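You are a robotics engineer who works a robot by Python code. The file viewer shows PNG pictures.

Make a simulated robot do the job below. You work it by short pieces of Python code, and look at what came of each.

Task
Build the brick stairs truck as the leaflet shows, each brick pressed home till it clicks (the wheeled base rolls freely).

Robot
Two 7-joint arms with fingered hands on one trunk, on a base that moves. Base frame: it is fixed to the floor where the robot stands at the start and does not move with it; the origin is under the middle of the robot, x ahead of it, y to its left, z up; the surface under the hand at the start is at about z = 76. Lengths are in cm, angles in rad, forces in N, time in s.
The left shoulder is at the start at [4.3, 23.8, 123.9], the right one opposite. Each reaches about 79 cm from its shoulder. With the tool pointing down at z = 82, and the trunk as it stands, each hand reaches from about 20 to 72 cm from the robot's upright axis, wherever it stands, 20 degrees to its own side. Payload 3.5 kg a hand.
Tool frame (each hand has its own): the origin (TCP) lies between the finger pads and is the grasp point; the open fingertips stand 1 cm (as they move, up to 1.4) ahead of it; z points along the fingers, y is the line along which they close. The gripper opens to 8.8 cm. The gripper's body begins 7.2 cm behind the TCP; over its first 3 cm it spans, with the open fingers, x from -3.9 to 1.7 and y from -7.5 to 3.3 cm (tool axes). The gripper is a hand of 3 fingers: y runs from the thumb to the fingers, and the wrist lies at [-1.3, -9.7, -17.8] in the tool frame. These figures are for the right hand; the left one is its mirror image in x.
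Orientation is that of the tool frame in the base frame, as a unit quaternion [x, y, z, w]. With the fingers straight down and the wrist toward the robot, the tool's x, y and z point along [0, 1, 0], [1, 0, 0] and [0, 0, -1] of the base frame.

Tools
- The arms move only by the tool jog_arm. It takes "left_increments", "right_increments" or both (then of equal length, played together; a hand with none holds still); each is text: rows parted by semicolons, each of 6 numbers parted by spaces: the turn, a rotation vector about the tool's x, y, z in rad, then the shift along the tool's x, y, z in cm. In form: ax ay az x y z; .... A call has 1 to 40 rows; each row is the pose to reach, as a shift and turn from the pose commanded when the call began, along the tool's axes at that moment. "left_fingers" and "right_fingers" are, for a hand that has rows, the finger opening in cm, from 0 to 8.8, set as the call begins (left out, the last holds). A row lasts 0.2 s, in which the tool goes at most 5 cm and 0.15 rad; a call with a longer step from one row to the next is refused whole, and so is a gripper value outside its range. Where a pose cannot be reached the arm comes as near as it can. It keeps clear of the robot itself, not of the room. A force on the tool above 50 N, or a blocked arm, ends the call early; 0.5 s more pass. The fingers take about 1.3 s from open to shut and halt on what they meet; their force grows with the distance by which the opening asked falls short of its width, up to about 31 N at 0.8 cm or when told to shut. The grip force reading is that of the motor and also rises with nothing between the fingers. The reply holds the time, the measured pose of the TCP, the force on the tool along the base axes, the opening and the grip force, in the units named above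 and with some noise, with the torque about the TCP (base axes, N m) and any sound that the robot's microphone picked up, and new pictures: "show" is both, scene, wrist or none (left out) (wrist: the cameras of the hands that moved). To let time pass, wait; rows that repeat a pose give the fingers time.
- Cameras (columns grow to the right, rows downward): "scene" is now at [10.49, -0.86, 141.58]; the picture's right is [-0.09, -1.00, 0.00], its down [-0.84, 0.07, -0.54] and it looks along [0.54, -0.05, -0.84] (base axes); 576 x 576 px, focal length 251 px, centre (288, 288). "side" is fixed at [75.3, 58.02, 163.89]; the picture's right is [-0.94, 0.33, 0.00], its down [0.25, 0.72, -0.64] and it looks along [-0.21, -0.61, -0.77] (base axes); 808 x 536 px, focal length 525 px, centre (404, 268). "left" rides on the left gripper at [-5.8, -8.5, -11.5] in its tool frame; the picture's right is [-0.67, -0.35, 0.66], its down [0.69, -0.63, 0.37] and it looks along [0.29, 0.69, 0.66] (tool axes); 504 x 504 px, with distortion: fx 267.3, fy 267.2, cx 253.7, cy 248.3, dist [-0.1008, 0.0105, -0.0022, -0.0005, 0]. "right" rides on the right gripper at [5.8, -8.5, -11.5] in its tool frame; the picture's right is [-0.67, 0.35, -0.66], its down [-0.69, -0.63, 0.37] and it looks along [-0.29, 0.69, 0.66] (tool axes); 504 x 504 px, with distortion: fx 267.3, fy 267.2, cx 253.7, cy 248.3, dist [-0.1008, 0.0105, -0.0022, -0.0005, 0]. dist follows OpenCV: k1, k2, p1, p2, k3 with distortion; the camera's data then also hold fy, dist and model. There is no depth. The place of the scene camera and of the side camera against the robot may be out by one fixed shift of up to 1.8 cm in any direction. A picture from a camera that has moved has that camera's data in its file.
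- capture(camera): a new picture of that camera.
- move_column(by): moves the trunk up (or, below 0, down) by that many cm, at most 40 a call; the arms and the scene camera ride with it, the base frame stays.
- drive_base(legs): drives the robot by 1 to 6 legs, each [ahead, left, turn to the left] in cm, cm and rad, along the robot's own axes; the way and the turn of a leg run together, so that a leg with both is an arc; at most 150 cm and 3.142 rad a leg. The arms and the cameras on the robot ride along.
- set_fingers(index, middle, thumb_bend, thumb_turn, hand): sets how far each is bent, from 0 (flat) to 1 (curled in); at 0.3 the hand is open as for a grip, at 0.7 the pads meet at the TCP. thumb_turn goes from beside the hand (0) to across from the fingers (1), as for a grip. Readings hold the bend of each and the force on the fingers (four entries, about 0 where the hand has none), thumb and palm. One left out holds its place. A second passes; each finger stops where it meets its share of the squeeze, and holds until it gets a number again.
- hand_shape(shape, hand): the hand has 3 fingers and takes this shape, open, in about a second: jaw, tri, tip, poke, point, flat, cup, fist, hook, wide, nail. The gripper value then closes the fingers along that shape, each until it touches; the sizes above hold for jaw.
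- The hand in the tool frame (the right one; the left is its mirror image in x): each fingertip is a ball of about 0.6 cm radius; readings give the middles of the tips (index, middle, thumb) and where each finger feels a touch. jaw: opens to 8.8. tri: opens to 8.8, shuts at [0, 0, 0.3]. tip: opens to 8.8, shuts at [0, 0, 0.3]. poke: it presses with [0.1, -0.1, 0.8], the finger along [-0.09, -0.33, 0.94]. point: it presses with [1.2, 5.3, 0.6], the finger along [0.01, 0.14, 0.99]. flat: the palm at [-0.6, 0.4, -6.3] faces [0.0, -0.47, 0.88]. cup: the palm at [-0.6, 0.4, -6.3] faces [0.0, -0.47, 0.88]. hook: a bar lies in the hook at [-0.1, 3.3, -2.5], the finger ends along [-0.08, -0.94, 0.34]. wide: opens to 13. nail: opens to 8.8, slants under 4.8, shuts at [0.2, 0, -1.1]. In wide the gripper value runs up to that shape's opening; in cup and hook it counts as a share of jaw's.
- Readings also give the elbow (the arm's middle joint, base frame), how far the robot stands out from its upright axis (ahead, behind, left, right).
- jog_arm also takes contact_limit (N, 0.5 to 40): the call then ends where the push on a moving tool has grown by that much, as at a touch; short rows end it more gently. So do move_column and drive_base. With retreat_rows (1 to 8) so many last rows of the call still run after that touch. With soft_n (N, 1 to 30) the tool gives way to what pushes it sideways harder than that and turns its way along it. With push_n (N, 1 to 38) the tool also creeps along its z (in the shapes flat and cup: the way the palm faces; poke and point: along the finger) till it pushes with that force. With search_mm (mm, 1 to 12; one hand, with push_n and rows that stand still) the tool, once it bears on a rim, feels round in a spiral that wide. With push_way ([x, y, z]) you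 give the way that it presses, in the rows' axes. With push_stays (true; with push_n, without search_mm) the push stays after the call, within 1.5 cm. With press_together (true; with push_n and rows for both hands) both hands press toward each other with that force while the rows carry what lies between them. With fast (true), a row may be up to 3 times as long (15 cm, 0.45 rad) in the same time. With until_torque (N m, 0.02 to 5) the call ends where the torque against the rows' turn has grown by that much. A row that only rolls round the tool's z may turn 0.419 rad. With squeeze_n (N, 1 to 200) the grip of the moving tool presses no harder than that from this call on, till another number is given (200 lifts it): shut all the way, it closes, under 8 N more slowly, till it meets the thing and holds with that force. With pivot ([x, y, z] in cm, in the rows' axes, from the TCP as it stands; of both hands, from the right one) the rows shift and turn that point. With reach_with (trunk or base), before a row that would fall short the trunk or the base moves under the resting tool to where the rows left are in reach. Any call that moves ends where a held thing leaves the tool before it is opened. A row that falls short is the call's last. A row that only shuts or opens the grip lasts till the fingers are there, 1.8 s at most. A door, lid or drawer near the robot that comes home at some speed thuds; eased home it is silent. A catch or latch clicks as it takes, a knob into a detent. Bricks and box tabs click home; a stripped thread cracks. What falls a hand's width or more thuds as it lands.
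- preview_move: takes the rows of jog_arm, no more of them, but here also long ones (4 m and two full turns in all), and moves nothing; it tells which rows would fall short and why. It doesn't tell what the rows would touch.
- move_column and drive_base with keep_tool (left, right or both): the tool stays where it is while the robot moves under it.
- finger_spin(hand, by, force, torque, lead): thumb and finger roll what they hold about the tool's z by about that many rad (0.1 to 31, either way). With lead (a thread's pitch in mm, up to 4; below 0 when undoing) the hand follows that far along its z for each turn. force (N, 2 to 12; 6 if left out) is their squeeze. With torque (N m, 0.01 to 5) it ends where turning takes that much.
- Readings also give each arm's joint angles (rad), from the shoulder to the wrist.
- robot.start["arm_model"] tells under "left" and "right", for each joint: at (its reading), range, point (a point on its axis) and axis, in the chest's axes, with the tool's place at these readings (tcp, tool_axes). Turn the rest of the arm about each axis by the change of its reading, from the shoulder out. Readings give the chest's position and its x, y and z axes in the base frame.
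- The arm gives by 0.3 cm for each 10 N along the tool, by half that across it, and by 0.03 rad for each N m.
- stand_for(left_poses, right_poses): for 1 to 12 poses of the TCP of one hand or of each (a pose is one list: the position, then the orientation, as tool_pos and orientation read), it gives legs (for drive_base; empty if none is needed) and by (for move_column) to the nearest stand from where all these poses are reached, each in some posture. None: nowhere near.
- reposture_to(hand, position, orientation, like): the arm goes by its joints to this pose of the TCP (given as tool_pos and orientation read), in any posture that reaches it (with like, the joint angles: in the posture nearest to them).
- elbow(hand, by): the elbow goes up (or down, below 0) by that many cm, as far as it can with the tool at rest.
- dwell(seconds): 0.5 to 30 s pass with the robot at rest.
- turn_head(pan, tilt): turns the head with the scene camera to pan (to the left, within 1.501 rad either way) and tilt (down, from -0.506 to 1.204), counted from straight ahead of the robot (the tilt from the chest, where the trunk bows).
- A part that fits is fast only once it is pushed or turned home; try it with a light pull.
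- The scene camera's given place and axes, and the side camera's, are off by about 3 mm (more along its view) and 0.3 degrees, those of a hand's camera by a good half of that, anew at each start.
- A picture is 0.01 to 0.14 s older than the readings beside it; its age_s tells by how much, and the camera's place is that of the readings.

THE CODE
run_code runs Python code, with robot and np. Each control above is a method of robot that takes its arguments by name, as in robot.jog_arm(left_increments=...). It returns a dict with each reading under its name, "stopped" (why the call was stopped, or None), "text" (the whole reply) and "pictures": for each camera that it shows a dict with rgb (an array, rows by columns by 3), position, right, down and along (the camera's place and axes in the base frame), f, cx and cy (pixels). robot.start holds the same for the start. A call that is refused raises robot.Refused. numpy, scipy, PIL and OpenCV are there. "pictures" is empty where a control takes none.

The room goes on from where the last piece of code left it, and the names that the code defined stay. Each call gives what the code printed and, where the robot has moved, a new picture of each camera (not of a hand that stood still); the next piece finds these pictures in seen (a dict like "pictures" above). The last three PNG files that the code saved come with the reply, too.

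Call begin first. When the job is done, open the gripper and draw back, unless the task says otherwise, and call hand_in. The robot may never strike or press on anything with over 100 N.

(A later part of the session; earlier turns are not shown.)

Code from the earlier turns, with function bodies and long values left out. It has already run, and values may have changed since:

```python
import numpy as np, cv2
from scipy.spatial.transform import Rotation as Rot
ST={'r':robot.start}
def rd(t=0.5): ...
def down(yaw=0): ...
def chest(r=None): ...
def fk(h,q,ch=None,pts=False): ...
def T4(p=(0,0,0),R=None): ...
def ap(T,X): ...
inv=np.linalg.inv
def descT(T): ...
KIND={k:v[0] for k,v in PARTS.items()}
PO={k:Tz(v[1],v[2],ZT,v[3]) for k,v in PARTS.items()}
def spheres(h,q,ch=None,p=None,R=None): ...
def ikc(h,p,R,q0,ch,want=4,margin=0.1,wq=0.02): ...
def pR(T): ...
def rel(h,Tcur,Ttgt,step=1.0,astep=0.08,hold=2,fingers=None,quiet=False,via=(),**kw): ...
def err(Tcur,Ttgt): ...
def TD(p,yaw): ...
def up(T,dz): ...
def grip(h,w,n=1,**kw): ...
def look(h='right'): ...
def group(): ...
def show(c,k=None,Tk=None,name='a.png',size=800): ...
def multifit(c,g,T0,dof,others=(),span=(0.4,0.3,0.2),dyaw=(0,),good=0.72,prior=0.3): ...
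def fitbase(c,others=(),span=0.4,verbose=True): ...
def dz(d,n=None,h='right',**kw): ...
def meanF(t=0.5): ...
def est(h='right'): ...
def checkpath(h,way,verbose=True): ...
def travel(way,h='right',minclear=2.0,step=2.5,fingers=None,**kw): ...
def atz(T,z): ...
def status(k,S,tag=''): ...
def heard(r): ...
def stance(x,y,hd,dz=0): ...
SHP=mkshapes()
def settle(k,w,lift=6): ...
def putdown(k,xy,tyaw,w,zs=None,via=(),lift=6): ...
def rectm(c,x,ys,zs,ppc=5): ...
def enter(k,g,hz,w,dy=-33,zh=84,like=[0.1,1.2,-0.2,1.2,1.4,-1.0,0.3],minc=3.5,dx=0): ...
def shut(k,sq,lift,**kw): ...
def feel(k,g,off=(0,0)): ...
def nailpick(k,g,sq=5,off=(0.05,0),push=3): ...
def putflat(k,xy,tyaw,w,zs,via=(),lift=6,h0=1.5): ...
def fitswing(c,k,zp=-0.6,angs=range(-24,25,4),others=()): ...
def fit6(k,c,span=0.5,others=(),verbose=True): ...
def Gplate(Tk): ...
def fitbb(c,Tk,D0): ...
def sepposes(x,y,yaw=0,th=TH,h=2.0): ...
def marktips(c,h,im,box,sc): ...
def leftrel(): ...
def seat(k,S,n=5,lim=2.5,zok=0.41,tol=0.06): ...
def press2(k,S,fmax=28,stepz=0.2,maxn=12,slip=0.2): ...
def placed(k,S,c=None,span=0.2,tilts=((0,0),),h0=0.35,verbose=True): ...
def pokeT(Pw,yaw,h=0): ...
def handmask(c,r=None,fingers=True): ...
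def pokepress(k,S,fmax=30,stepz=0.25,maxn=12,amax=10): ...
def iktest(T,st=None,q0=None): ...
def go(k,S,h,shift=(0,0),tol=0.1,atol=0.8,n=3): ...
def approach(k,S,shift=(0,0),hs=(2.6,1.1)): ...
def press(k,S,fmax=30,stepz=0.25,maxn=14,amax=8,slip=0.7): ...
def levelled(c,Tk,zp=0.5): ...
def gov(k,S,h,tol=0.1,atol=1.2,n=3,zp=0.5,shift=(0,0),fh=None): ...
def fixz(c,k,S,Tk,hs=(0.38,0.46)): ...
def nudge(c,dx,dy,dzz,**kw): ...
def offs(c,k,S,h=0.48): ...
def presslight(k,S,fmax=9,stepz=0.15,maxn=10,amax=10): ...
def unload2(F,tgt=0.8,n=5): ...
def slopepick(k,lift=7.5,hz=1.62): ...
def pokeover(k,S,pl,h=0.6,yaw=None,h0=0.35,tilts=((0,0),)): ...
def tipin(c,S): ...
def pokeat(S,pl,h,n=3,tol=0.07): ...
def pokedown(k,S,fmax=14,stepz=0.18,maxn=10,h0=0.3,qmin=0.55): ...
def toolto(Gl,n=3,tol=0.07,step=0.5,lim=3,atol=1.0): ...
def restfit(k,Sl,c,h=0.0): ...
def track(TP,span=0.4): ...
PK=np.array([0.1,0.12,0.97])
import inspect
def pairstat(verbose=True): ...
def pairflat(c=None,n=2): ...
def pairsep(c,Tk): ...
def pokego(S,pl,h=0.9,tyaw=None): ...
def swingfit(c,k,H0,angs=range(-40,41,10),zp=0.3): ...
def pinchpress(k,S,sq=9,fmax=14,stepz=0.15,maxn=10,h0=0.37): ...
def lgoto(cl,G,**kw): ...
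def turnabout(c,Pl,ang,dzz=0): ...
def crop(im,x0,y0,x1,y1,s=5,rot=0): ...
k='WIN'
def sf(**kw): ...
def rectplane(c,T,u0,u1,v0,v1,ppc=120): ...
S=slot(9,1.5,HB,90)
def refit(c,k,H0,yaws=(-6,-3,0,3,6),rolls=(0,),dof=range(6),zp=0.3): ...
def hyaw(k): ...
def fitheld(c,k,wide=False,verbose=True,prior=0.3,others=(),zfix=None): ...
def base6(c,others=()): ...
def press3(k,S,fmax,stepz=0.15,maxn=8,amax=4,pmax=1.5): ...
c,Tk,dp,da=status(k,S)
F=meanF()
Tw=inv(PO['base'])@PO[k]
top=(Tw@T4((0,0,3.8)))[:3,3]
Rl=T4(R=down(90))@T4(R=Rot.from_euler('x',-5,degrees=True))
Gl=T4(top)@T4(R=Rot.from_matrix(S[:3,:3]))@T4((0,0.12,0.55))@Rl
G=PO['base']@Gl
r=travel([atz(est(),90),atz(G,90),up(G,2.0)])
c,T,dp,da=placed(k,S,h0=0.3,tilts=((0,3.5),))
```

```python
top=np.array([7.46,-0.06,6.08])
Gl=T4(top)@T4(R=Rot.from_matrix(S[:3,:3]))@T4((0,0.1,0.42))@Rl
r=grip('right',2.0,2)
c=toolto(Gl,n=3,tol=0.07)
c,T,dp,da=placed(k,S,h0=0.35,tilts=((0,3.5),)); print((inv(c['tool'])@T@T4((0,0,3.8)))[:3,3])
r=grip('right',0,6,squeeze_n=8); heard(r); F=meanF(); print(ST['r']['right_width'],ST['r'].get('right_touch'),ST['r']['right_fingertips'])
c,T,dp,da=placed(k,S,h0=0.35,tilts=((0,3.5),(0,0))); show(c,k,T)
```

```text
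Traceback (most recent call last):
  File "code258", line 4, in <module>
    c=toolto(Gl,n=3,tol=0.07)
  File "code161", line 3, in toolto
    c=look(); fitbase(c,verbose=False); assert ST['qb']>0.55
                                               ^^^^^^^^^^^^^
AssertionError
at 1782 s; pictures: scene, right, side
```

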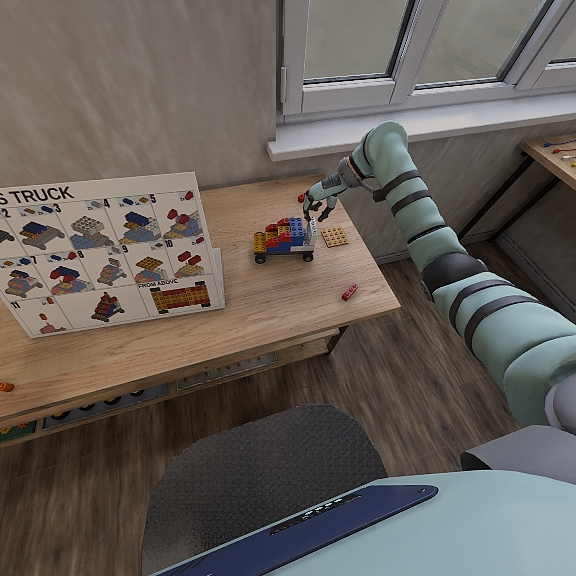

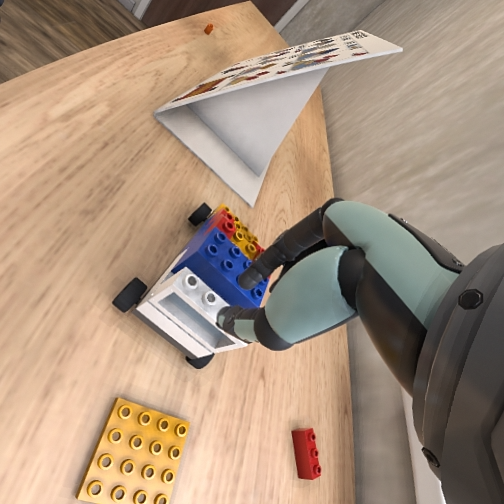

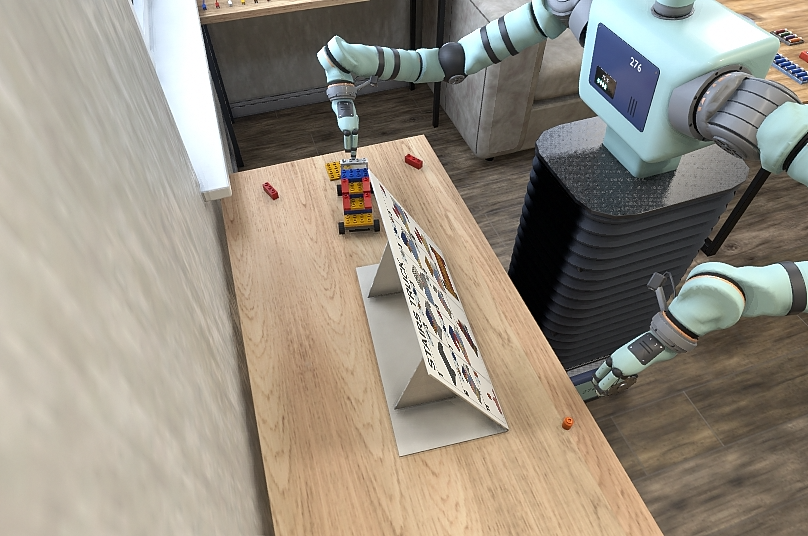

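```python
def toolto2(Gl,oth,n=3,tol=0.07,step=0.5,lim=3,atol=1.0):
    for i in range(n+1):
        c=look(); fitbase(c,[(s_,PO['base']@T_) for s_,T_ in oth],verbose=False); assert ST['qb']>0.55
        G=PO['base']@Gl; dp,da=err(c['tool'],G); print('   toolto',dp,da.round(1),'q %.2f'%ST['qb'])
        if (np.abs(dp).max()<tol and np.abs(da).max()<atol) or i==n: return c
        r=rel('right',c['tool'],G,step=step,quiet=True,contact_limit=lim); assert not r['stopped']
c=toolto2(up(Gl,1.0),[(SHP['win'],Tw)],n=1,tol=0.1)
c=toolto2(Gl,[(SHP['win'],Tw)],n=3,tol=0.07)
c,T,dp,da=placed(k,S,h0=0.35,tilts=((0,3.5),)); print((inv(c['tool'])@T@T4((0,0,3.8)))[:3,3])
r=grip('right',0,6,squeeze_n=8); heard(r); F=meanF(); print(ST['r']['right_width'],ST['r'].get('right_touch'),ST['r']['right_fingertips'])
c,T,dp,da=placed(k,S,h0=0.35,tilts=((0,3.5),(0,0))); show(c,k,T)
```

```text
toolto [ 0.121  0.185 -1.112] [ 0.  -0.1 -0.1] q 0.65
   toolto [ 0.032 -0.057  0.053] [ 0.  -0.3 -0.2] q 0.66
   toolto [ 0.032 -0.057 -0.947] [ 0.  -0.3 -0.2] q 0.66
   toolto [-0.02   0.01   0.016] [0.2 0.1 0.4] q 0.65
  placed WIN [ 0.019 -0.013  0.354] [0.73 3.87 0.09] q 0.80 0.66
[ 0.024 -0.147  0.429]
  F [0.2, 0.04, -0.06] M [0.0, 0.0, -0.01] fingers [7.0, 0.0, 0.0, 0.0, 7.1, 0.1] 
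1.15 [[-0.02, 0.77, 0.31], None, [0.0, -0.79, 0.23]] [[0.08, 1.15, 0.36], [-0.75, -0.23, -4.87], [-0.03, -1.19, 0.1]]
  placed WIN [ 0.142 -0.07   0.306] [-0.22  1.82  0.66] q 0.75 0.65
at 1787 s; pictures: scene, right, side, a.png
```

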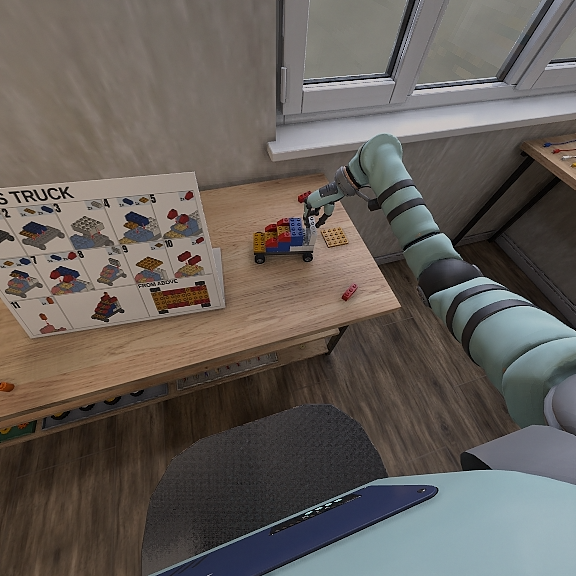

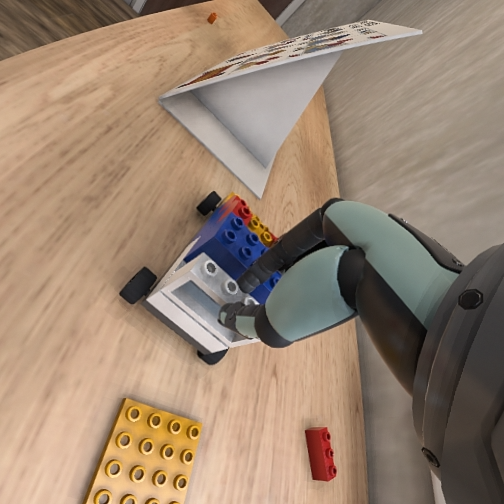

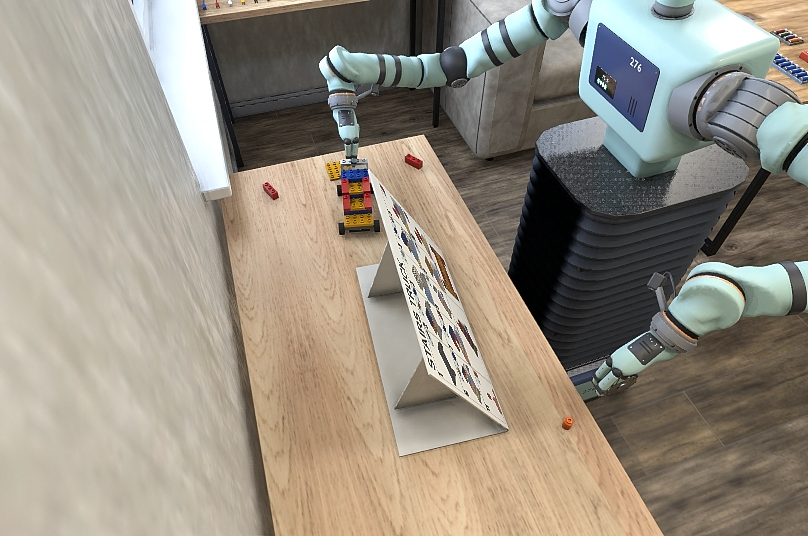

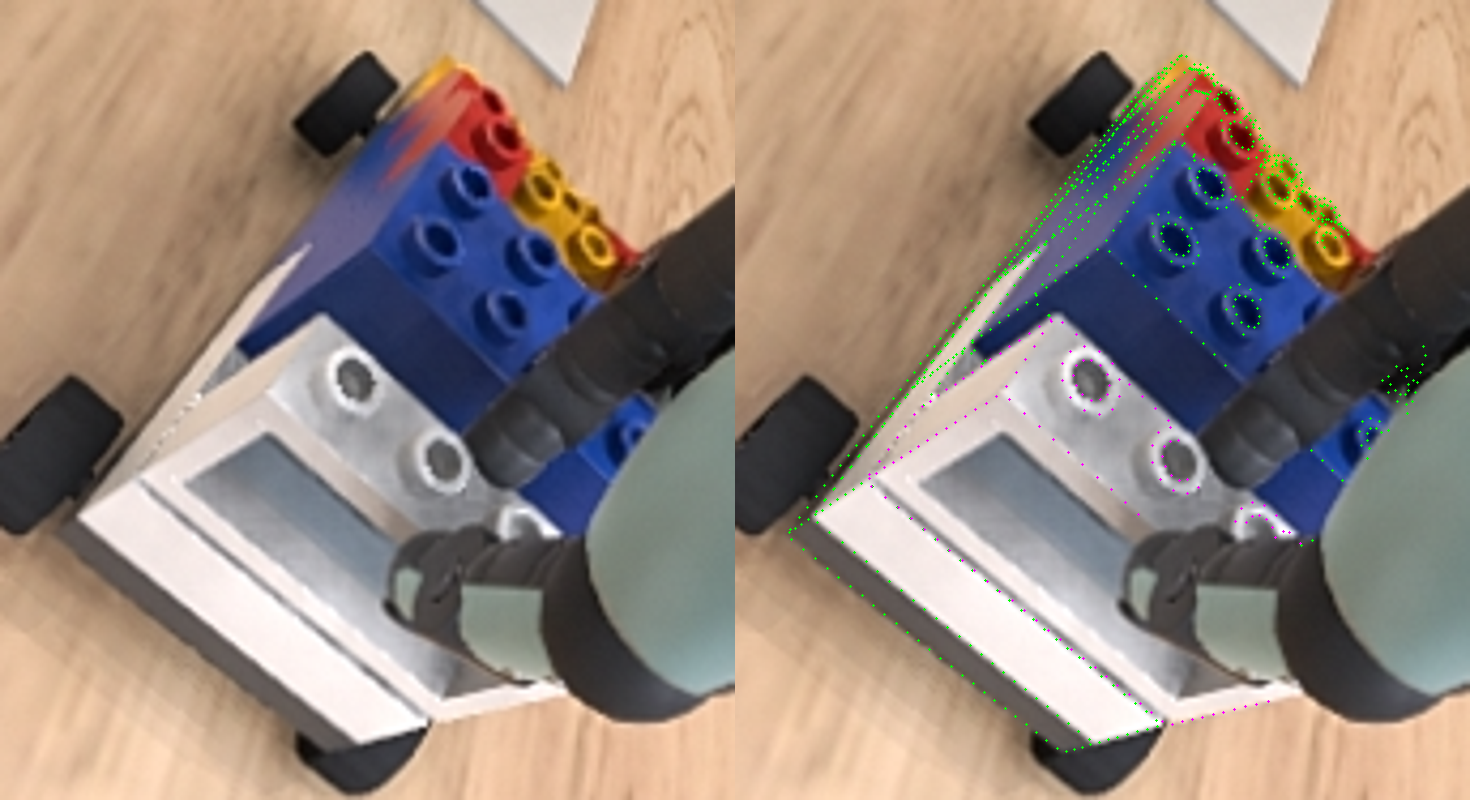

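```python
def tiltabout(c,Pl,ang,dzz=0,axis='y'):
    B=PO['base']; M=T4((0,0,dzz))@B@T4(Pl)@T4(R=Rot.from_euler(axis,ang,degrees=True))@T4(-np.array(Pl))@inv(B)
    return rel('right',c['tool'],M@c['tool'],step=0.3,astep=0.03,quiet=True)
def winstat(h0):
    c,T,dp,da=placed(k,S,h0=h0,tilts=((0,2.5),(0,-1)))
    T6,q,e=base6(c,[(SHP[KIND[k]],T)]); print('      truck ypr',e.round(1),'q %.2f'%q,T6[:3,3],ST['r']['right_width'],ST['r'].get('right_touch')); return c,T,dp,da,e
r=tiltabout(c,S[:3,3]+[0,0,0.35],-3.5,-0.1); heard(r); F=meanF()
c,T,dp,da,e=winstat(0.3)
r=dz(0.15,2); heard(r); F=meanF(); c,T,dp,da,e=winstat(0.3)
show(c,k,T)
```

```text
F [0.63, -0.34, 1.42] M [0.02, -0.04, -0.04] fingers [7.3, 0.0, 0.0, 0.1, 7.1, 0.0] 
  placed WIN [ 0.045 -0.021  0.417] [0.96 2.81 0.24] q 0.81 0.63
      truck ypr [-103.    -0.     0.1] q 0.65 [ 57.198 -30.747  79.042] 1.15 [[-0.05, 0.78, 0.28], None, [0.0, -0.83, 0.22]]
  F [-1.0, 0.48, 2.84] M [0.03, 0.04, 0.0] fingers [7.6, 0.0, 0.1, 0.0, 7.4, 0.0] 
  placed WIN [ 0.038 -0.023  0.393] [0.69 2.27 0.12] q 0.74 0.67
      truck ypr [-102.9   -0.    -0.1] q 0.68 [ 57.177 -30.729  79.074] 1.15 [[0.06, 0.85, 0.26], None, [-0.01, -0.76, 0.23]]
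at 1790 s; pictures: scene, right, side, a.png
```

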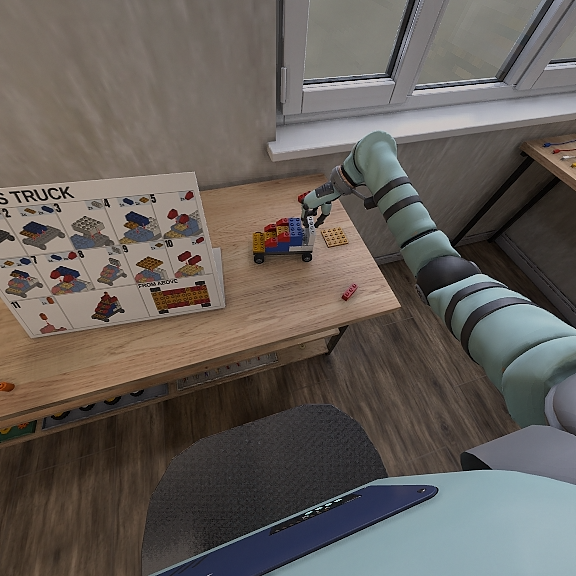

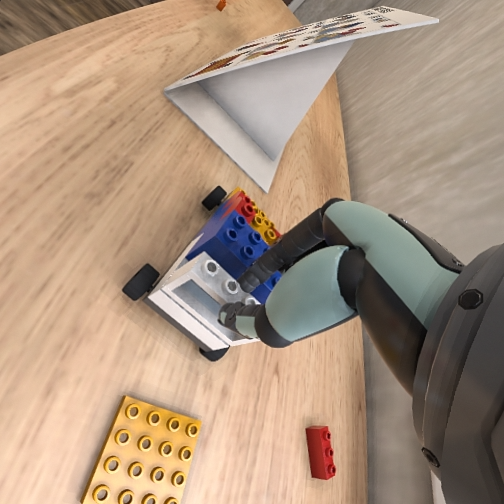

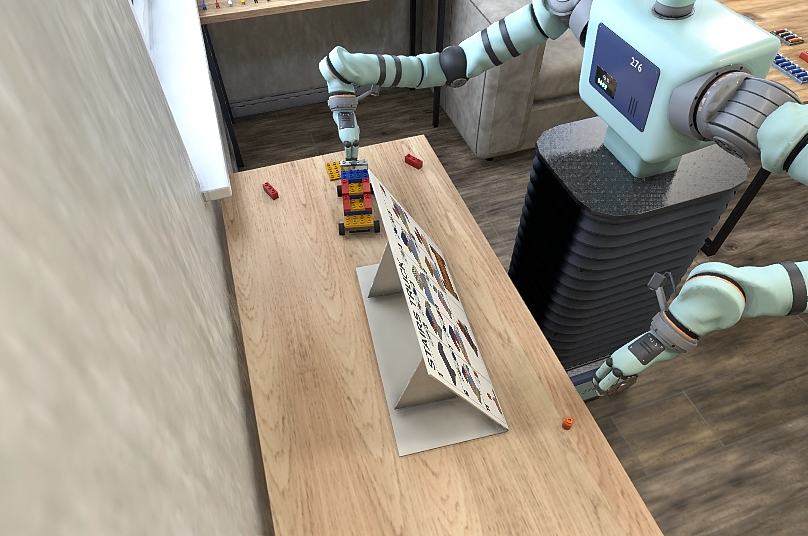

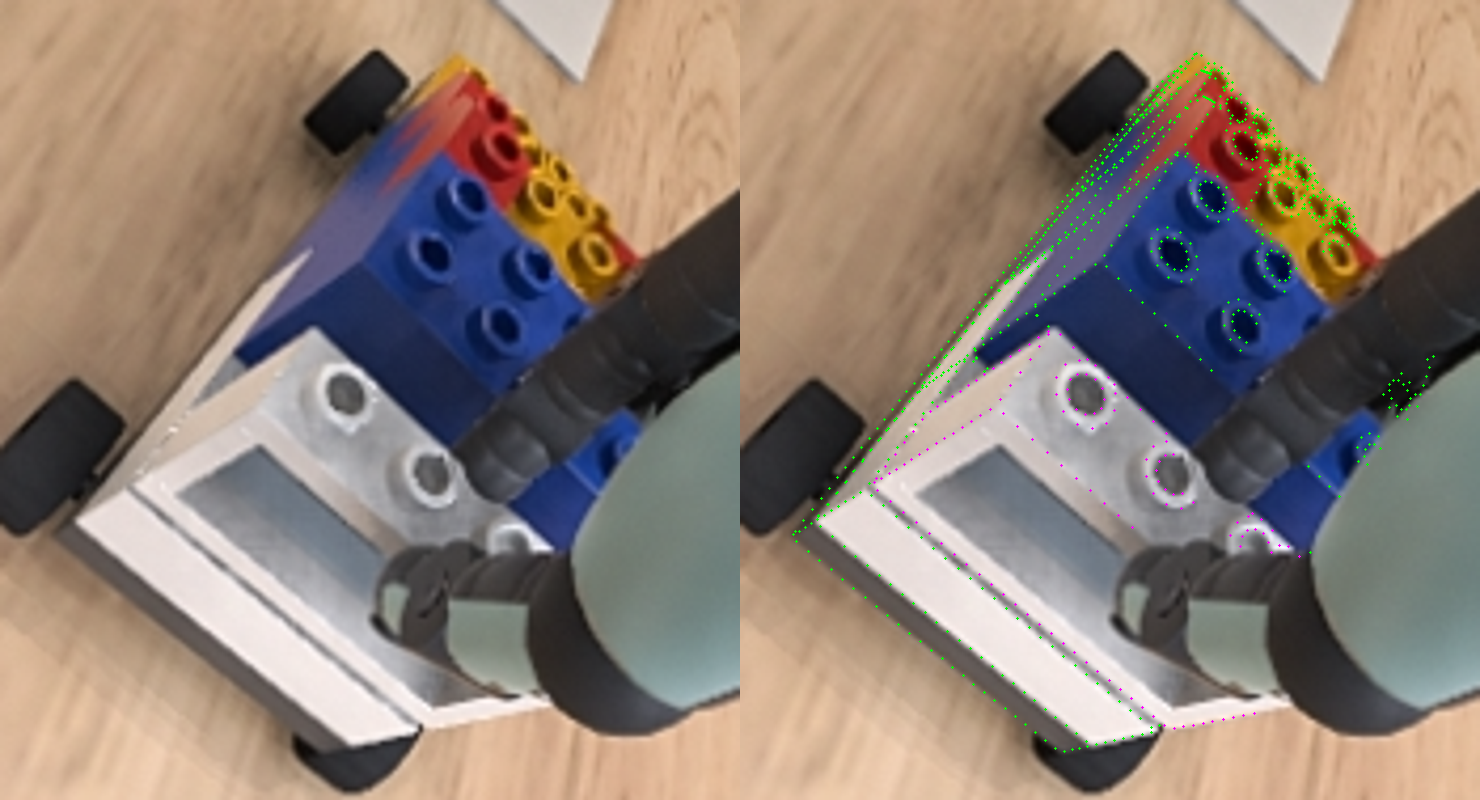

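```python
r=grip('right',0,2,squeeze_n=12); ok=heard(r)
c,T,dp,da,e=winstat(0.3); tot=-3.5
for i in range(4):
    a=float(np.clip(-(da[1]+0.5)*0.8,-2.5,1.5)); tot+=a
    r=tiltabout(c,S[:3,3]+[0,0,2.0],a,-0.15); ok|=heard(r); F=meanF(); ok|=heard(ST['r'])
    c,T,dp,da,e=winstat(max(0.05,min(0.3,dp[2]-0.1))); print('   tilt total',tot)
    if ok or F[2]>9 or abs(da[1])>5 or abs(e[1])>1.5: break
show(c,k,T)
```

```text
placed WIN [ 0.038 -0.015  0.395] [0.79 2.14 0.07] q 0.77 0.66
      truck ypr [-102.9    0.    -0.1] q 0.66 [ 57.172 -30.764  79.086] 1.16 [[0.06, 0.66, 0.26], None, [0.09, -0.8, 0.25]]
  F [-0.57, 0.17, 4.84] M [-0.03, -0.01, -0.01] fingers [12.0, 0.0, 0.0, 0.0, 11.8, 0.1] 
  placed WIN [ 0.037 -0.018  0.4  ] [0.6  1.06 0.2 ] q 0.80 0.69
      truck ypr [-103.   -0.   -0.] q 0.69 [ 57.133 -30.83   78.958] 1.14 [[0.06, 0.74, 0.28], None, [0.02, -0.86, 0.16]]
   tilt total -5.615479099312889
  F [0.01, -0.41, 6.68] M [0.0, 0.06, -0.04] fingers [12.3, 0.0, 0.1, 0.0, 12.2, 0.0] 
  placed WIN [ 0.029 -0.012  0.381] [0.59 0.18 0.17] q 0.78 0.67
      truck ypr [-102.9    0.    -0.1] q 0.67 [ 57.105 -30.735  79.019] 1.14 [[0.12, 0.68, 0.36], None, [-0.02, -0.92, 0.21]]
   tilt total -6.8644642502095135
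  F [-1.13, 0.6, 8.79] M [-0.06, -0.02, 0.04] fingers [12.6, 0.1, 0.1, 0.1, 12.7, 0.1] 
  placed WIN [ 0.039 -0.015  0.396] [ 0.22 -0.54  0.15] q 0.75 0.67
      truck ypr [-102.9    0.    -0.1] q 0.67 [ 57.02  -30.83   78.877] 1.15 [[0.12, 0.8, 0.36], None, [0.05, -0.85, 0.25]]
   tilt total -7.410856194888016
  F [-0.34, 0.0, 8.66] M [-0.03, -0.03, 0.01] fingers [12.3, 0.0, 0.0, 0.1, 13.6, 0.0] 
  placed WIN [-0.448  0.105  0.148] [ 1.   -2.65  0.49] q 0.65 0.69
      truck ypr [-103.   -0.   -0.] q 0.68 [ 57.133 -31.316  78.84 ] 1.14 [[-0.03, 0.77, 0.34], None, [-0.03, -0.81, 0.18]]
   tilt total -7.377837619595513
at 1795 s; pictures: scene, right, side, a.png
```

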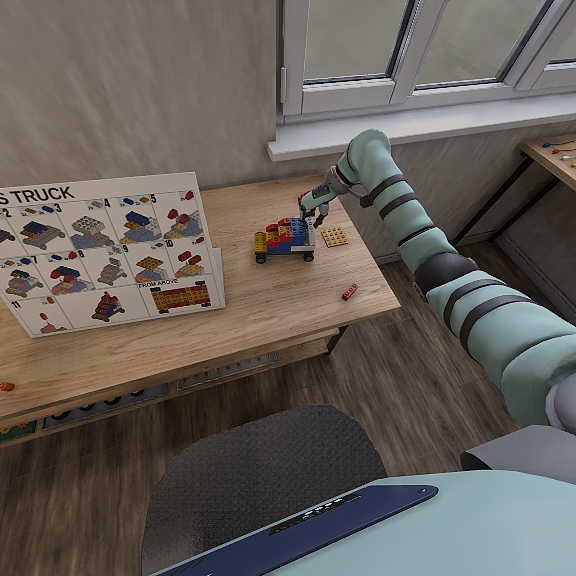

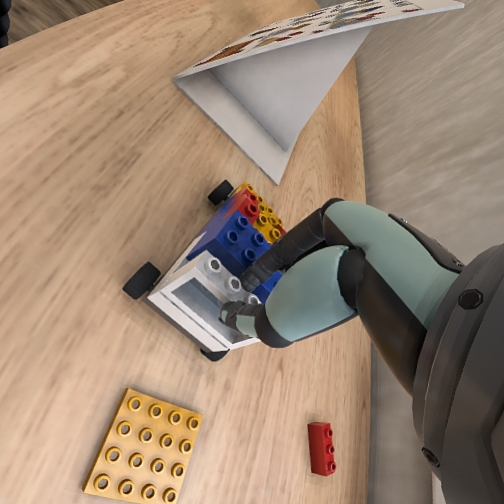

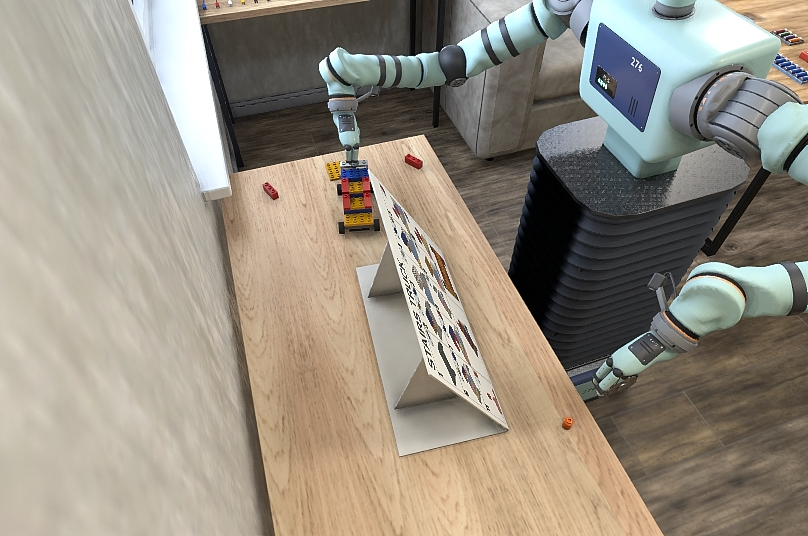

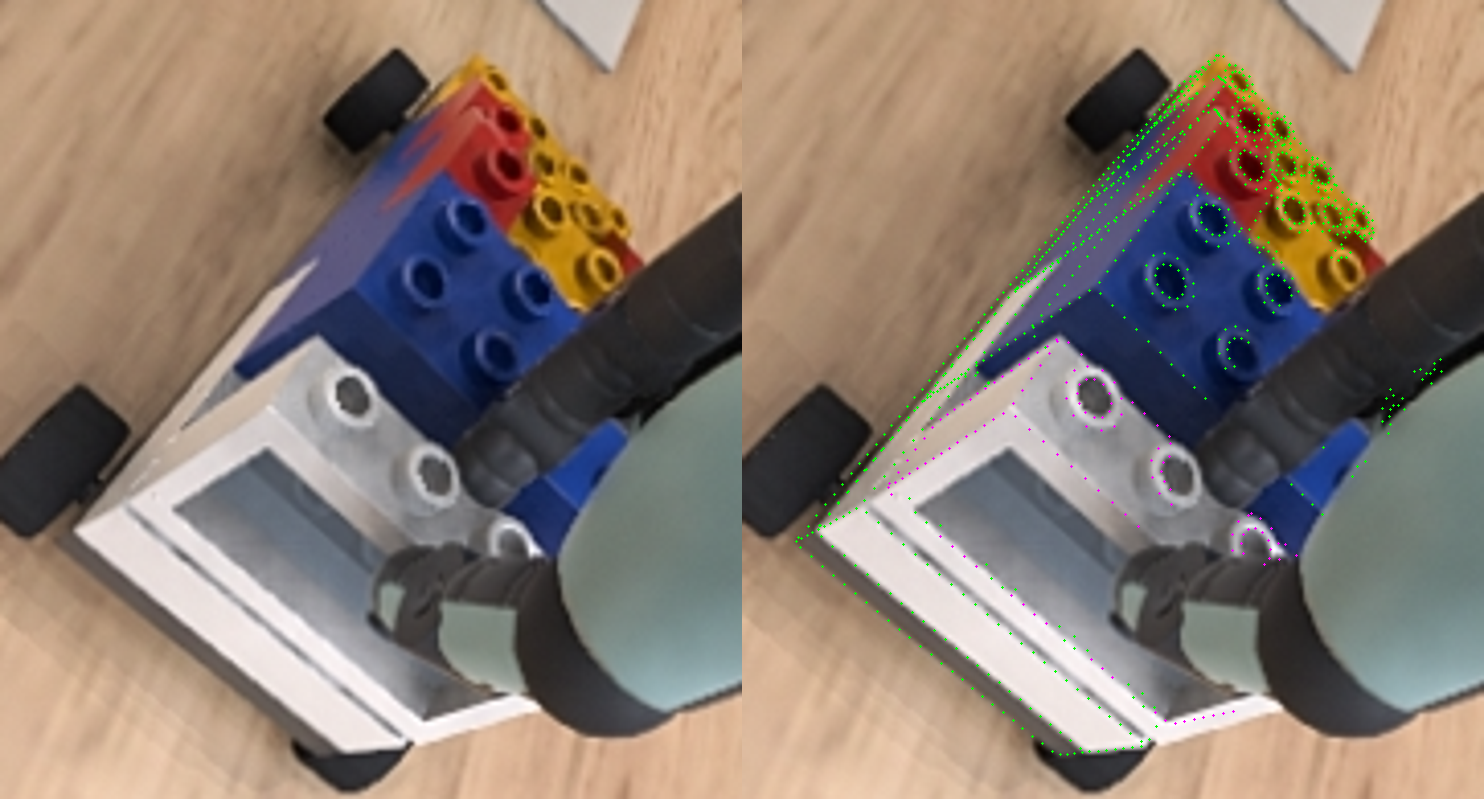

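```python
F=unload2(F,tgt=1.0,n=4)
c,T,dp,da=placed(k,S,h0=0.2,tilts=((0,-3),(0,-6),(0,-9),(0,-12))); show(c,k,T); print(ST['r'].get('right_touch'))
```

```text
F [-0.37, -0.11, 4.82] M [-0.05, 0.05, 0.03] fingers [12.0, 0.0, 0.0, 0.0, 12.6, 0.0] 
  F [-0.64, 0.11, 2.07] M [-0.04, -0.03, -0.01] fingers [11.2, 0.0, 0.1, 0.0, 11.5, 0.0] 
  F [0.52, 0.15, 1.71] M [-0.06, -0.01, 0.03] fingers [11.2, 0.1, 0.0, 0.0, 11.4, 0.1] 
  F [0.16, -0.2, 2.08] M [-0.05, 0.04, 0.01] fingers [11.1, 0.1, 0.0, 0.0, 11.3, 0.0] 
  placed WIN [ 0.037 -0.008  0.32 ] [ 0.19 -7.97  0.06] q 0.79 0.65
[[0.21, 0.82, 0.38], None, [0.08, -0.8, 0.2]]
at 1800 s; pictures: scene, side, a.png
```

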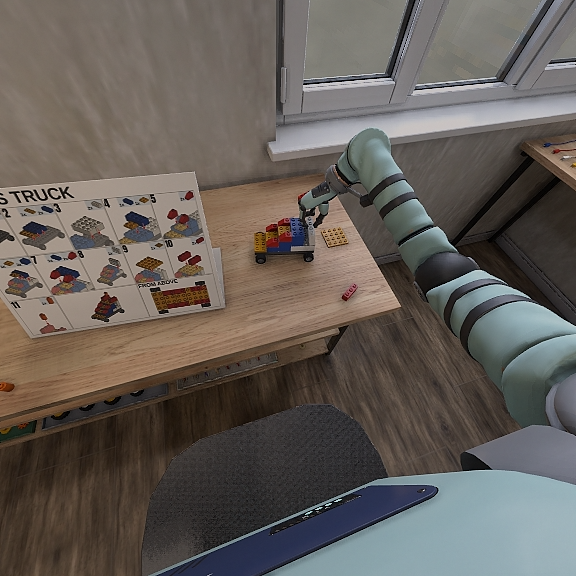

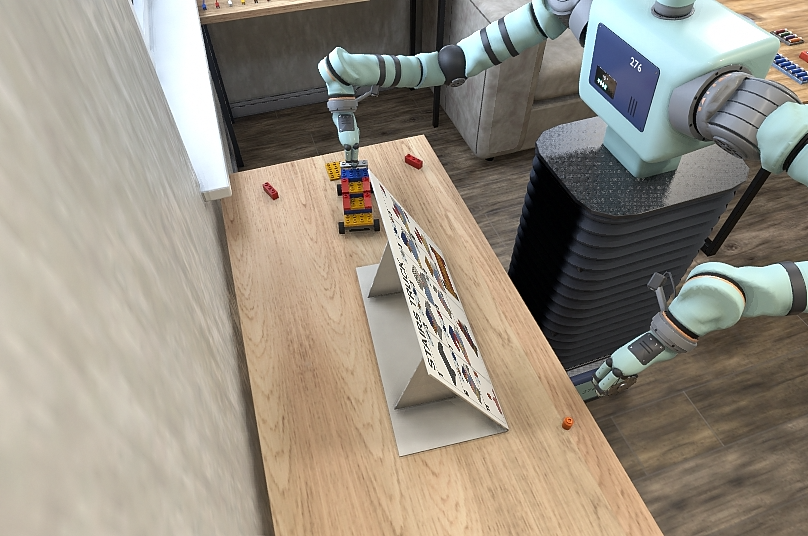

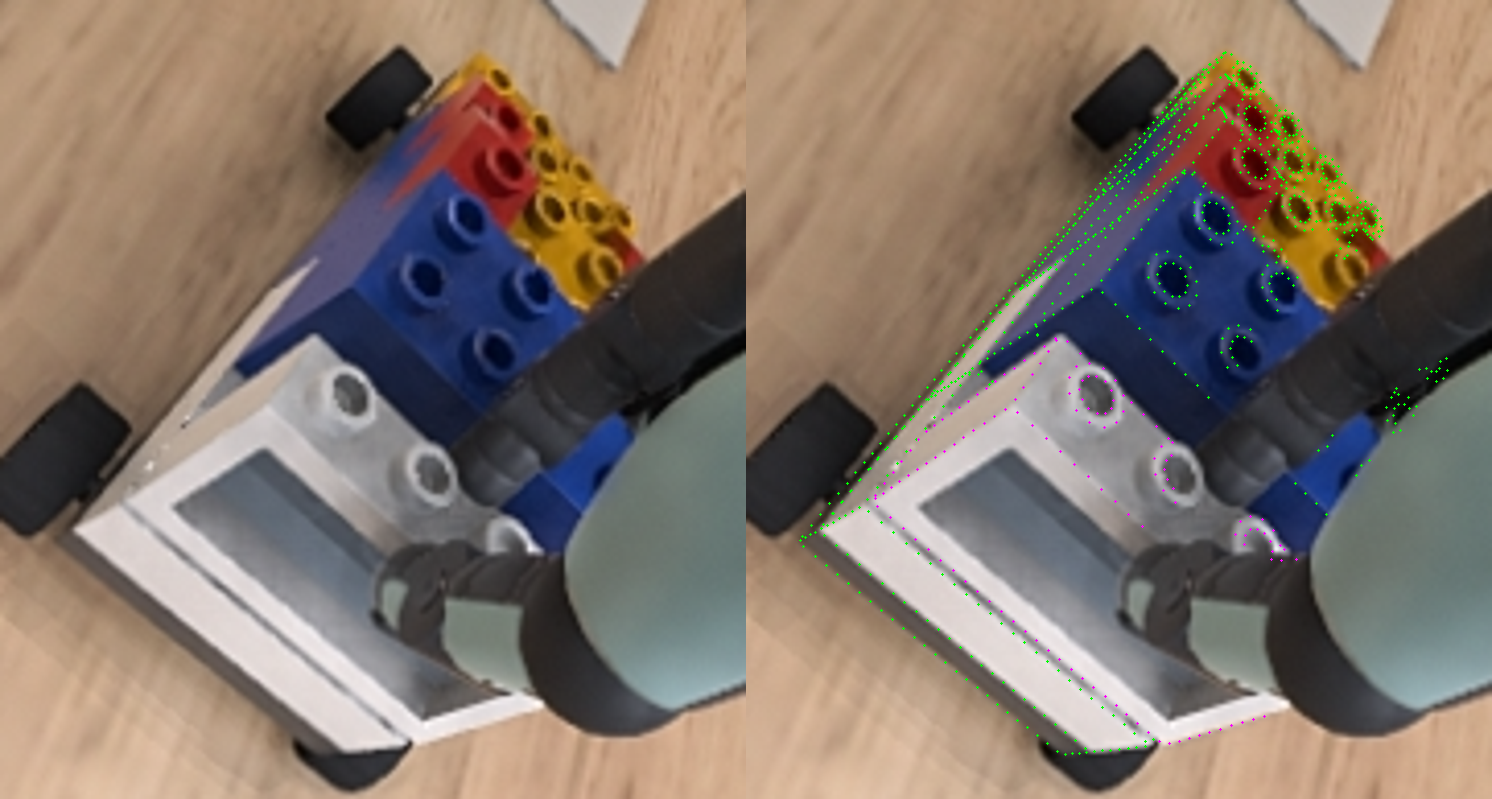

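```python
for i in range(4):
    a=float(np.clip(-da[1]*0.9,-2,4))
    r=tiltabout(c,S[:3,3]+[0,0,0.8],a,0.0); heard(r); F=meanF()
    c,T,dp,da=placed(k,S,h0=0.25,tilts=((0,da[1]),(0,da[1]+3),(0,da[1]+6)))
    if abs(da[1])<1.5: break
show(c,k,T); print(descT(c['tool']),descT(PO['base']))
```

```text
F [1.22, -0.08, 1.86] M [-0.05, 0.01, -0.02] fingers [11.4, 0.0, 0.0, 0.1, 11.5, 0.0] 
  placed WIN [ 0.047 -0.017  0.313] [ 0.15 -4.99  0.23] q 0.76 0.66
  F [0.69, -0.29, -0.02] M [-0.03, 0.0, -0.01] fingers [11.7, 0.0, 0.1, 0.1, 11.7, 0.0] 
  placed WIN [ 0.044 -0.019  0.326] [0.17 0.12 0.26] q 0.77 0.66
p=[ 55.395 -38.411  85.225] yaw=166.59 pitch=0.41 roll=174.52 p=[ 57.016 -31.34   78.907] yaw=-103.02 pitch=0.00 roll=0.00
at 1804 s; pictures: scene, right, side, a.png
```

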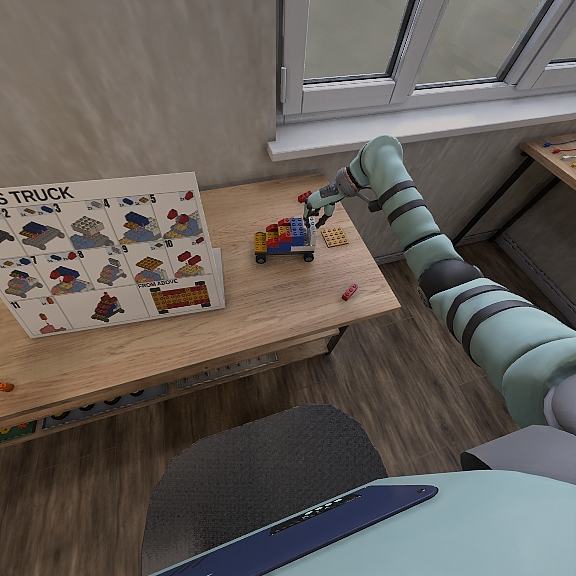

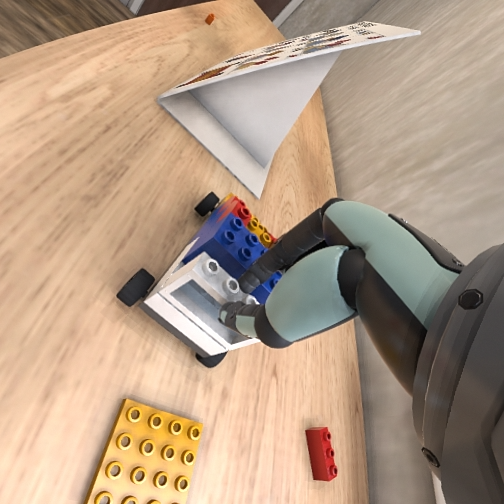

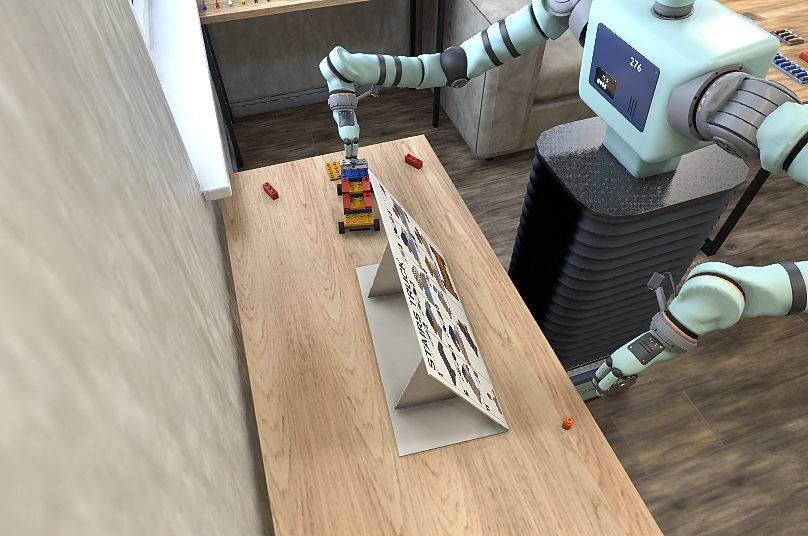

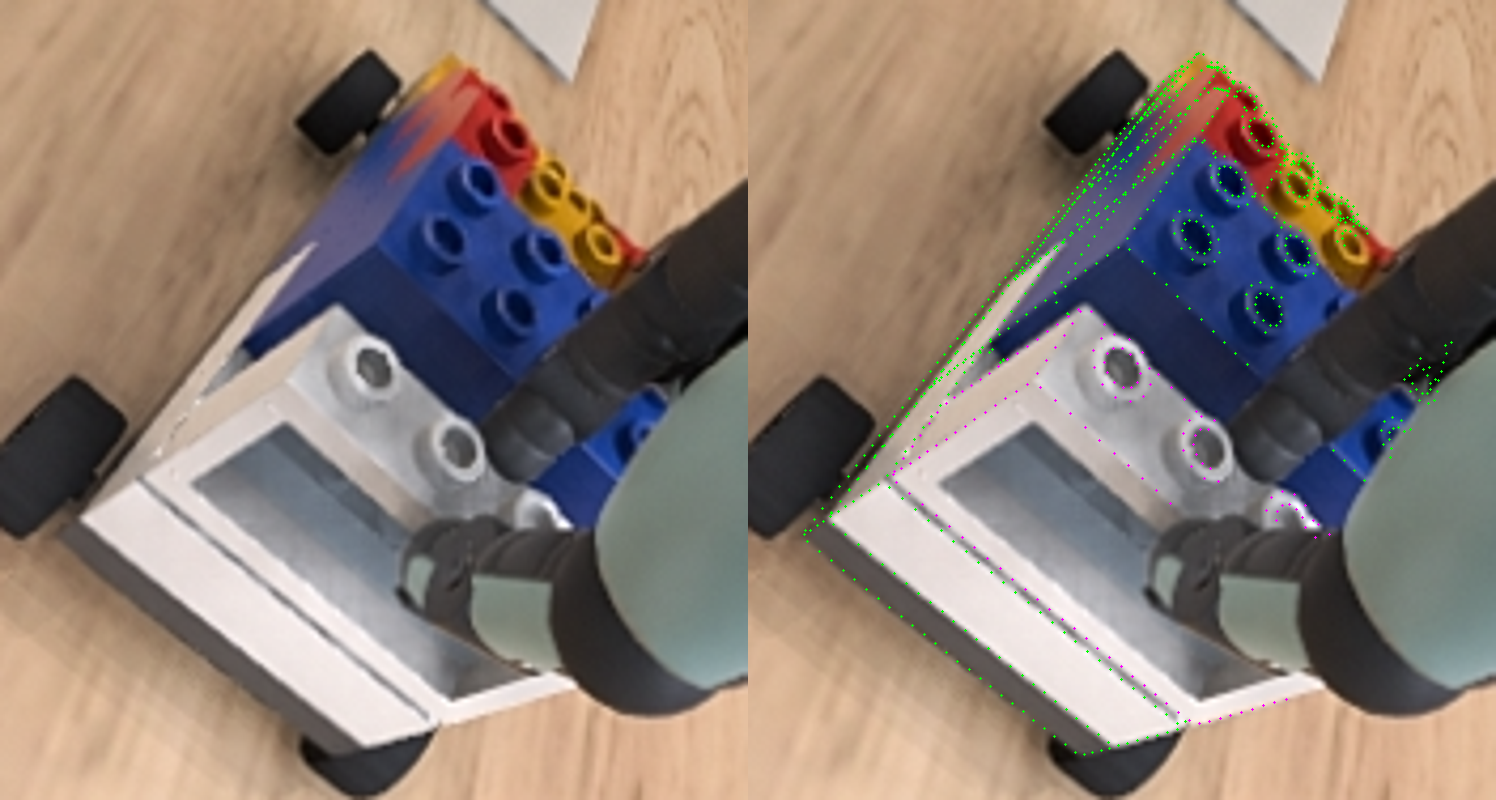

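```python
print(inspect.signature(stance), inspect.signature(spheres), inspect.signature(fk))
Pf=ap(PO['base'],np.array([[-6.4,-1.6,0.62]]))[0]; print(Pf)
PKL=np.array([-PK[0],PK[1],PK[2]])
def leftT(P,yaw,sl):
    return TD(P,yaw)@T4(R=Rot.from_euler('x',-sl,degrees=True))@T4(-PKL)
qr=np.array(ST['r']['right_joint angles']); spR=spheres('right',qr)
print(type(spR), [np.shape(a) for a in spR])
for st in [None,(4,-14,0),(4,-22,0),(4,-30,0)]:
    ch=chest() if st is None else stance(*st)
    for yaw in (-20,-45,-70):
        for sl in (0,20,40):
            T=leftT(Pf,yaw,sl); q,e,a,b=ikc('left',*pR(T),[0.8,0.4,-0.6,1.2,1.0,-1.2,0.3],ch)
            if e<0.2: print(st,yaw,sl,q.round(2),'e %.2f leaf %.1f'%(e,a))
```

```text
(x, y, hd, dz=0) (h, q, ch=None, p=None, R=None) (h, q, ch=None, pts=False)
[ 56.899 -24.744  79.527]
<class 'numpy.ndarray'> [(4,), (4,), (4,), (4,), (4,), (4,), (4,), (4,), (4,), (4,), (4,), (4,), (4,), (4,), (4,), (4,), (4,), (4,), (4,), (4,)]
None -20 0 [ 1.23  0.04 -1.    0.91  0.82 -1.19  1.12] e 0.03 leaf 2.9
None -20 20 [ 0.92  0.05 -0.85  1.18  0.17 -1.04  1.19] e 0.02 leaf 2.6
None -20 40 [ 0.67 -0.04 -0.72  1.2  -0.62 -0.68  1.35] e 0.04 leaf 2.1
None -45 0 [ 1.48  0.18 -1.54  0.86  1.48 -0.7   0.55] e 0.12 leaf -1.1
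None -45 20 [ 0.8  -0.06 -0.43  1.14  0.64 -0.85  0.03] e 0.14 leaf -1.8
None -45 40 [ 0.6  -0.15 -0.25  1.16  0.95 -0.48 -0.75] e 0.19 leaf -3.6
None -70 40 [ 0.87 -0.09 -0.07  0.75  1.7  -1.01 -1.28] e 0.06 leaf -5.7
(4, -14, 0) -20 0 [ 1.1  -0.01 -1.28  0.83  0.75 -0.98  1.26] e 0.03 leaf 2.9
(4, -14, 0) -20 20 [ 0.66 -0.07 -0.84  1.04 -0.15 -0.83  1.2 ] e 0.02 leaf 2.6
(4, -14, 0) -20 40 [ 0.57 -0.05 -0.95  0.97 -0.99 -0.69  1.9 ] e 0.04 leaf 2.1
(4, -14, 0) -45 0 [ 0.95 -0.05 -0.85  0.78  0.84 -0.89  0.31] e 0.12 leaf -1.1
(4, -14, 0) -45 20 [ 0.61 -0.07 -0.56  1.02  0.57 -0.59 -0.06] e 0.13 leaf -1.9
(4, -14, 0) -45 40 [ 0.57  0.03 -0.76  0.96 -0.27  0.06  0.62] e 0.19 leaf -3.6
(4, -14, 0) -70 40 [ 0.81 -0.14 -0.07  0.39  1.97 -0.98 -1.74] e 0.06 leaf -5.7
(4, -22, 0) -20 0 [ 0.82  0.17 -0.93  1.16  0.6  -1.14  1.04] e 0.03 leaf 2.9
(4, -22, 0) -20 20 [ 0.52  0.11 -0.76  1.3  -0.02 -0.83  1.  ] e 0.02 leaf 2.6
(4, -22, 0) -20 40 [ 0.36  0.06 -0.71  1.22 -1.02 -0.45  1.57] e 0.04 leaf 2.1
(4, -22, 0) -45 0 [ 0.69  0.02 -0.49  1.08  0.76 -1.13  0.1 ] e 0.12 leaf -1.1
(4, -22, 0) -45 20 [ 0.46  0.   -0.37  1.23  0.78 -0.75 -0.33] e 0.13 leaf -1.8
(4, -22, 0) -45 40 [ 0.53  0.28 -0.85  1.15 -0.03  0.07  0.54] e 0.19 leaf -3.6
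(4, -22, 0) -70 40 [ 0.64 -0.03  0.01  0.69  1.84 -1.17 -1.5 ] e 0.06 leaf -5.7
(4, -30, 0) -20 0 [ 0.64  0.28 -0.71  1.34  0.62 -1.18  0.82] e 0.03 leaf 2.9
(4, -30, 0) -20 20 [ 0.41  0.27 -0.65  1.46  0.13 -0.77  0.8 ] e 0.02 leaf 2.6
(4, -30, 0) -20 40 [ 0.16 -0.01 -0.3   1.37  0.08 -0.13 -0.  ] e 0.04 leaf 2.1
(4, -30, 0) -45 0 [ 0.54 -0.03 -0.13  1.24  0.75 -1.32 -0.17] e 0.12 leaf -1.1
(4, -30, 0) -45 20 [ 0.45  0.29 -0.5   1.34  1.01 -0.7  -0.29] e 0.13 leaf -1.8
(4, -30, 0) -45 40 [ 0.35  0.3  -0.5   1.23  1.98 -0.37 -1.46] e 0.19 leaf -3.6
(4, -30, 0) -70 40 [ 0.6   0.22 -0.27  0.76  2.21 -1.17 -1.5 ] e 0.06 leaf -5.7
at 1804 s; pictures: none, as the robot has not moved
```

```python
def armgap(ql):
    a=spheres('left',ql); b=spheres('right',np.array(ST['r']['right_joint angles']))
    D=np.linalg.norm(a[:,None,:3]-b[None,:,:3],axis=2)-a[:,None,3]-b[None,:,3]; return D.min(),np.unravel_index(D.argmin(),D.shape)
for yaw in (-12,-5,2,10):
    for sl in (0,15,30):
        T=leftT(Pf,yaw,sl); q,e,a,b=ikc('left',*pR(T),[1.1,0.05,-1,1.0,0.6,-1.1,1.1],chest())
        print(yaw,sl,q.round(2),'e %.2f leaf %.1f'%(e,a),'gap %.1f'%armgap(q)[0],armgap(q)[1])
Tl=leftT(Pf,-5,15)
for way in ([TD((33,15,88),-10),TD((34,-5,88),-25),TD((42,-24,88),-15),up(Tl,4)],[TD((33,15,88),-10),TD((34,-5,88),-40),TD((38,-22,88),-30),TD((48,-26,86),-12),up(Tl,4)]):
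    checkpath('left',way)
```

```text
-12 0 [ 1.19 -0.03 -0.89  0.88  0.69 -1.3   1.25] e 0.00 leaf 3.9 gap 5.6 (np.int64(14), np.int64(16))
-12 15 [ 1.05  0.04 -0.96  1.11  0.32 -1.23  1.43] e 0.00 leaf 4.0 gap 6.2 (np.int64(15), np.int64(16))
-12 30 [ 1.03  0.11 -1.19  1.18  0.01 -1.18  1.8 ] e 0.00 leaf 4.1 gap 6.6 (np.int64(15), np.int64(16))
-5 0 [ 1.18 -0.09 -0.8   0.83  0.58 -1.38  1.36] e 0.00 leaf 4.7 gap 5.1 (np.int64(18), np.int64(16))
-5 15 [ 1.05 -0.02 -0.94  1.05  0.28 -1.33  1.56] e 0.00 leaf 5.2 gap 6.1 (np.int64(14), np.int64(16))
-5 30 [ 0.99  0.01 -1.09  1.11 -0.05 -1.29  1.82] e 0.00 leaf 5.5 gap 6.4 (np.int64(15), np.int64(16))
2 0 [ 1.17 -0.16 -0.7   0.77  0.46 -1.44  1.45] e 0.00 leaf 5.5 gap 4.0 (np.int64(18), np.int64(16))
2 15 [ 1.08 -0.08 -0.94  0.98  0.27 -1.43  1.7 ] e 0.00 leaf 6.3 gap 5.7 (np.int64(14), np.int64(16))
2 30 [ 0.96 -0.1  -0.99  1.01 -0.14 -1.37  1.85] e 0.00 leaf 6.6 gap 6.2 (np.int64(15), np.int64(16))
10 0 [ 1.25 -0.18 -0.8   0.67  0.54 -1.48  1.65] e 0.00 leaf 6.5 gap 2.6 (np.int64(18), np.int64(15))
10 15 [ 1.15 -0.13 -0.99  0.86  0.34 -1.53  1.89] e 0.00 leaf 7.3 gap 4.9 (np.int64(18), np.int64(16))
10 30 [ 0.99 -0.21 -0.92  0.86 -0.19 -1.47  1.96] e 0.00 leaf 7.9 gap 5.8 (np.int64(14), np.int64(16))
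path: leaflet 5.5 wall 28.4 table 14.9 ikerr 0.79 q [ 0.95 -0.13 -0.65  1.15  0.14 -1.42  1.33]
path: leaflet 5.5 wall 28.4 table 12.7 ikerr 0.45 q [ 1.13  0.04 -0.99  1.16  0.44 -1.46  1.63]
at 1804 s; pictures: none, as the robot has not moved
```

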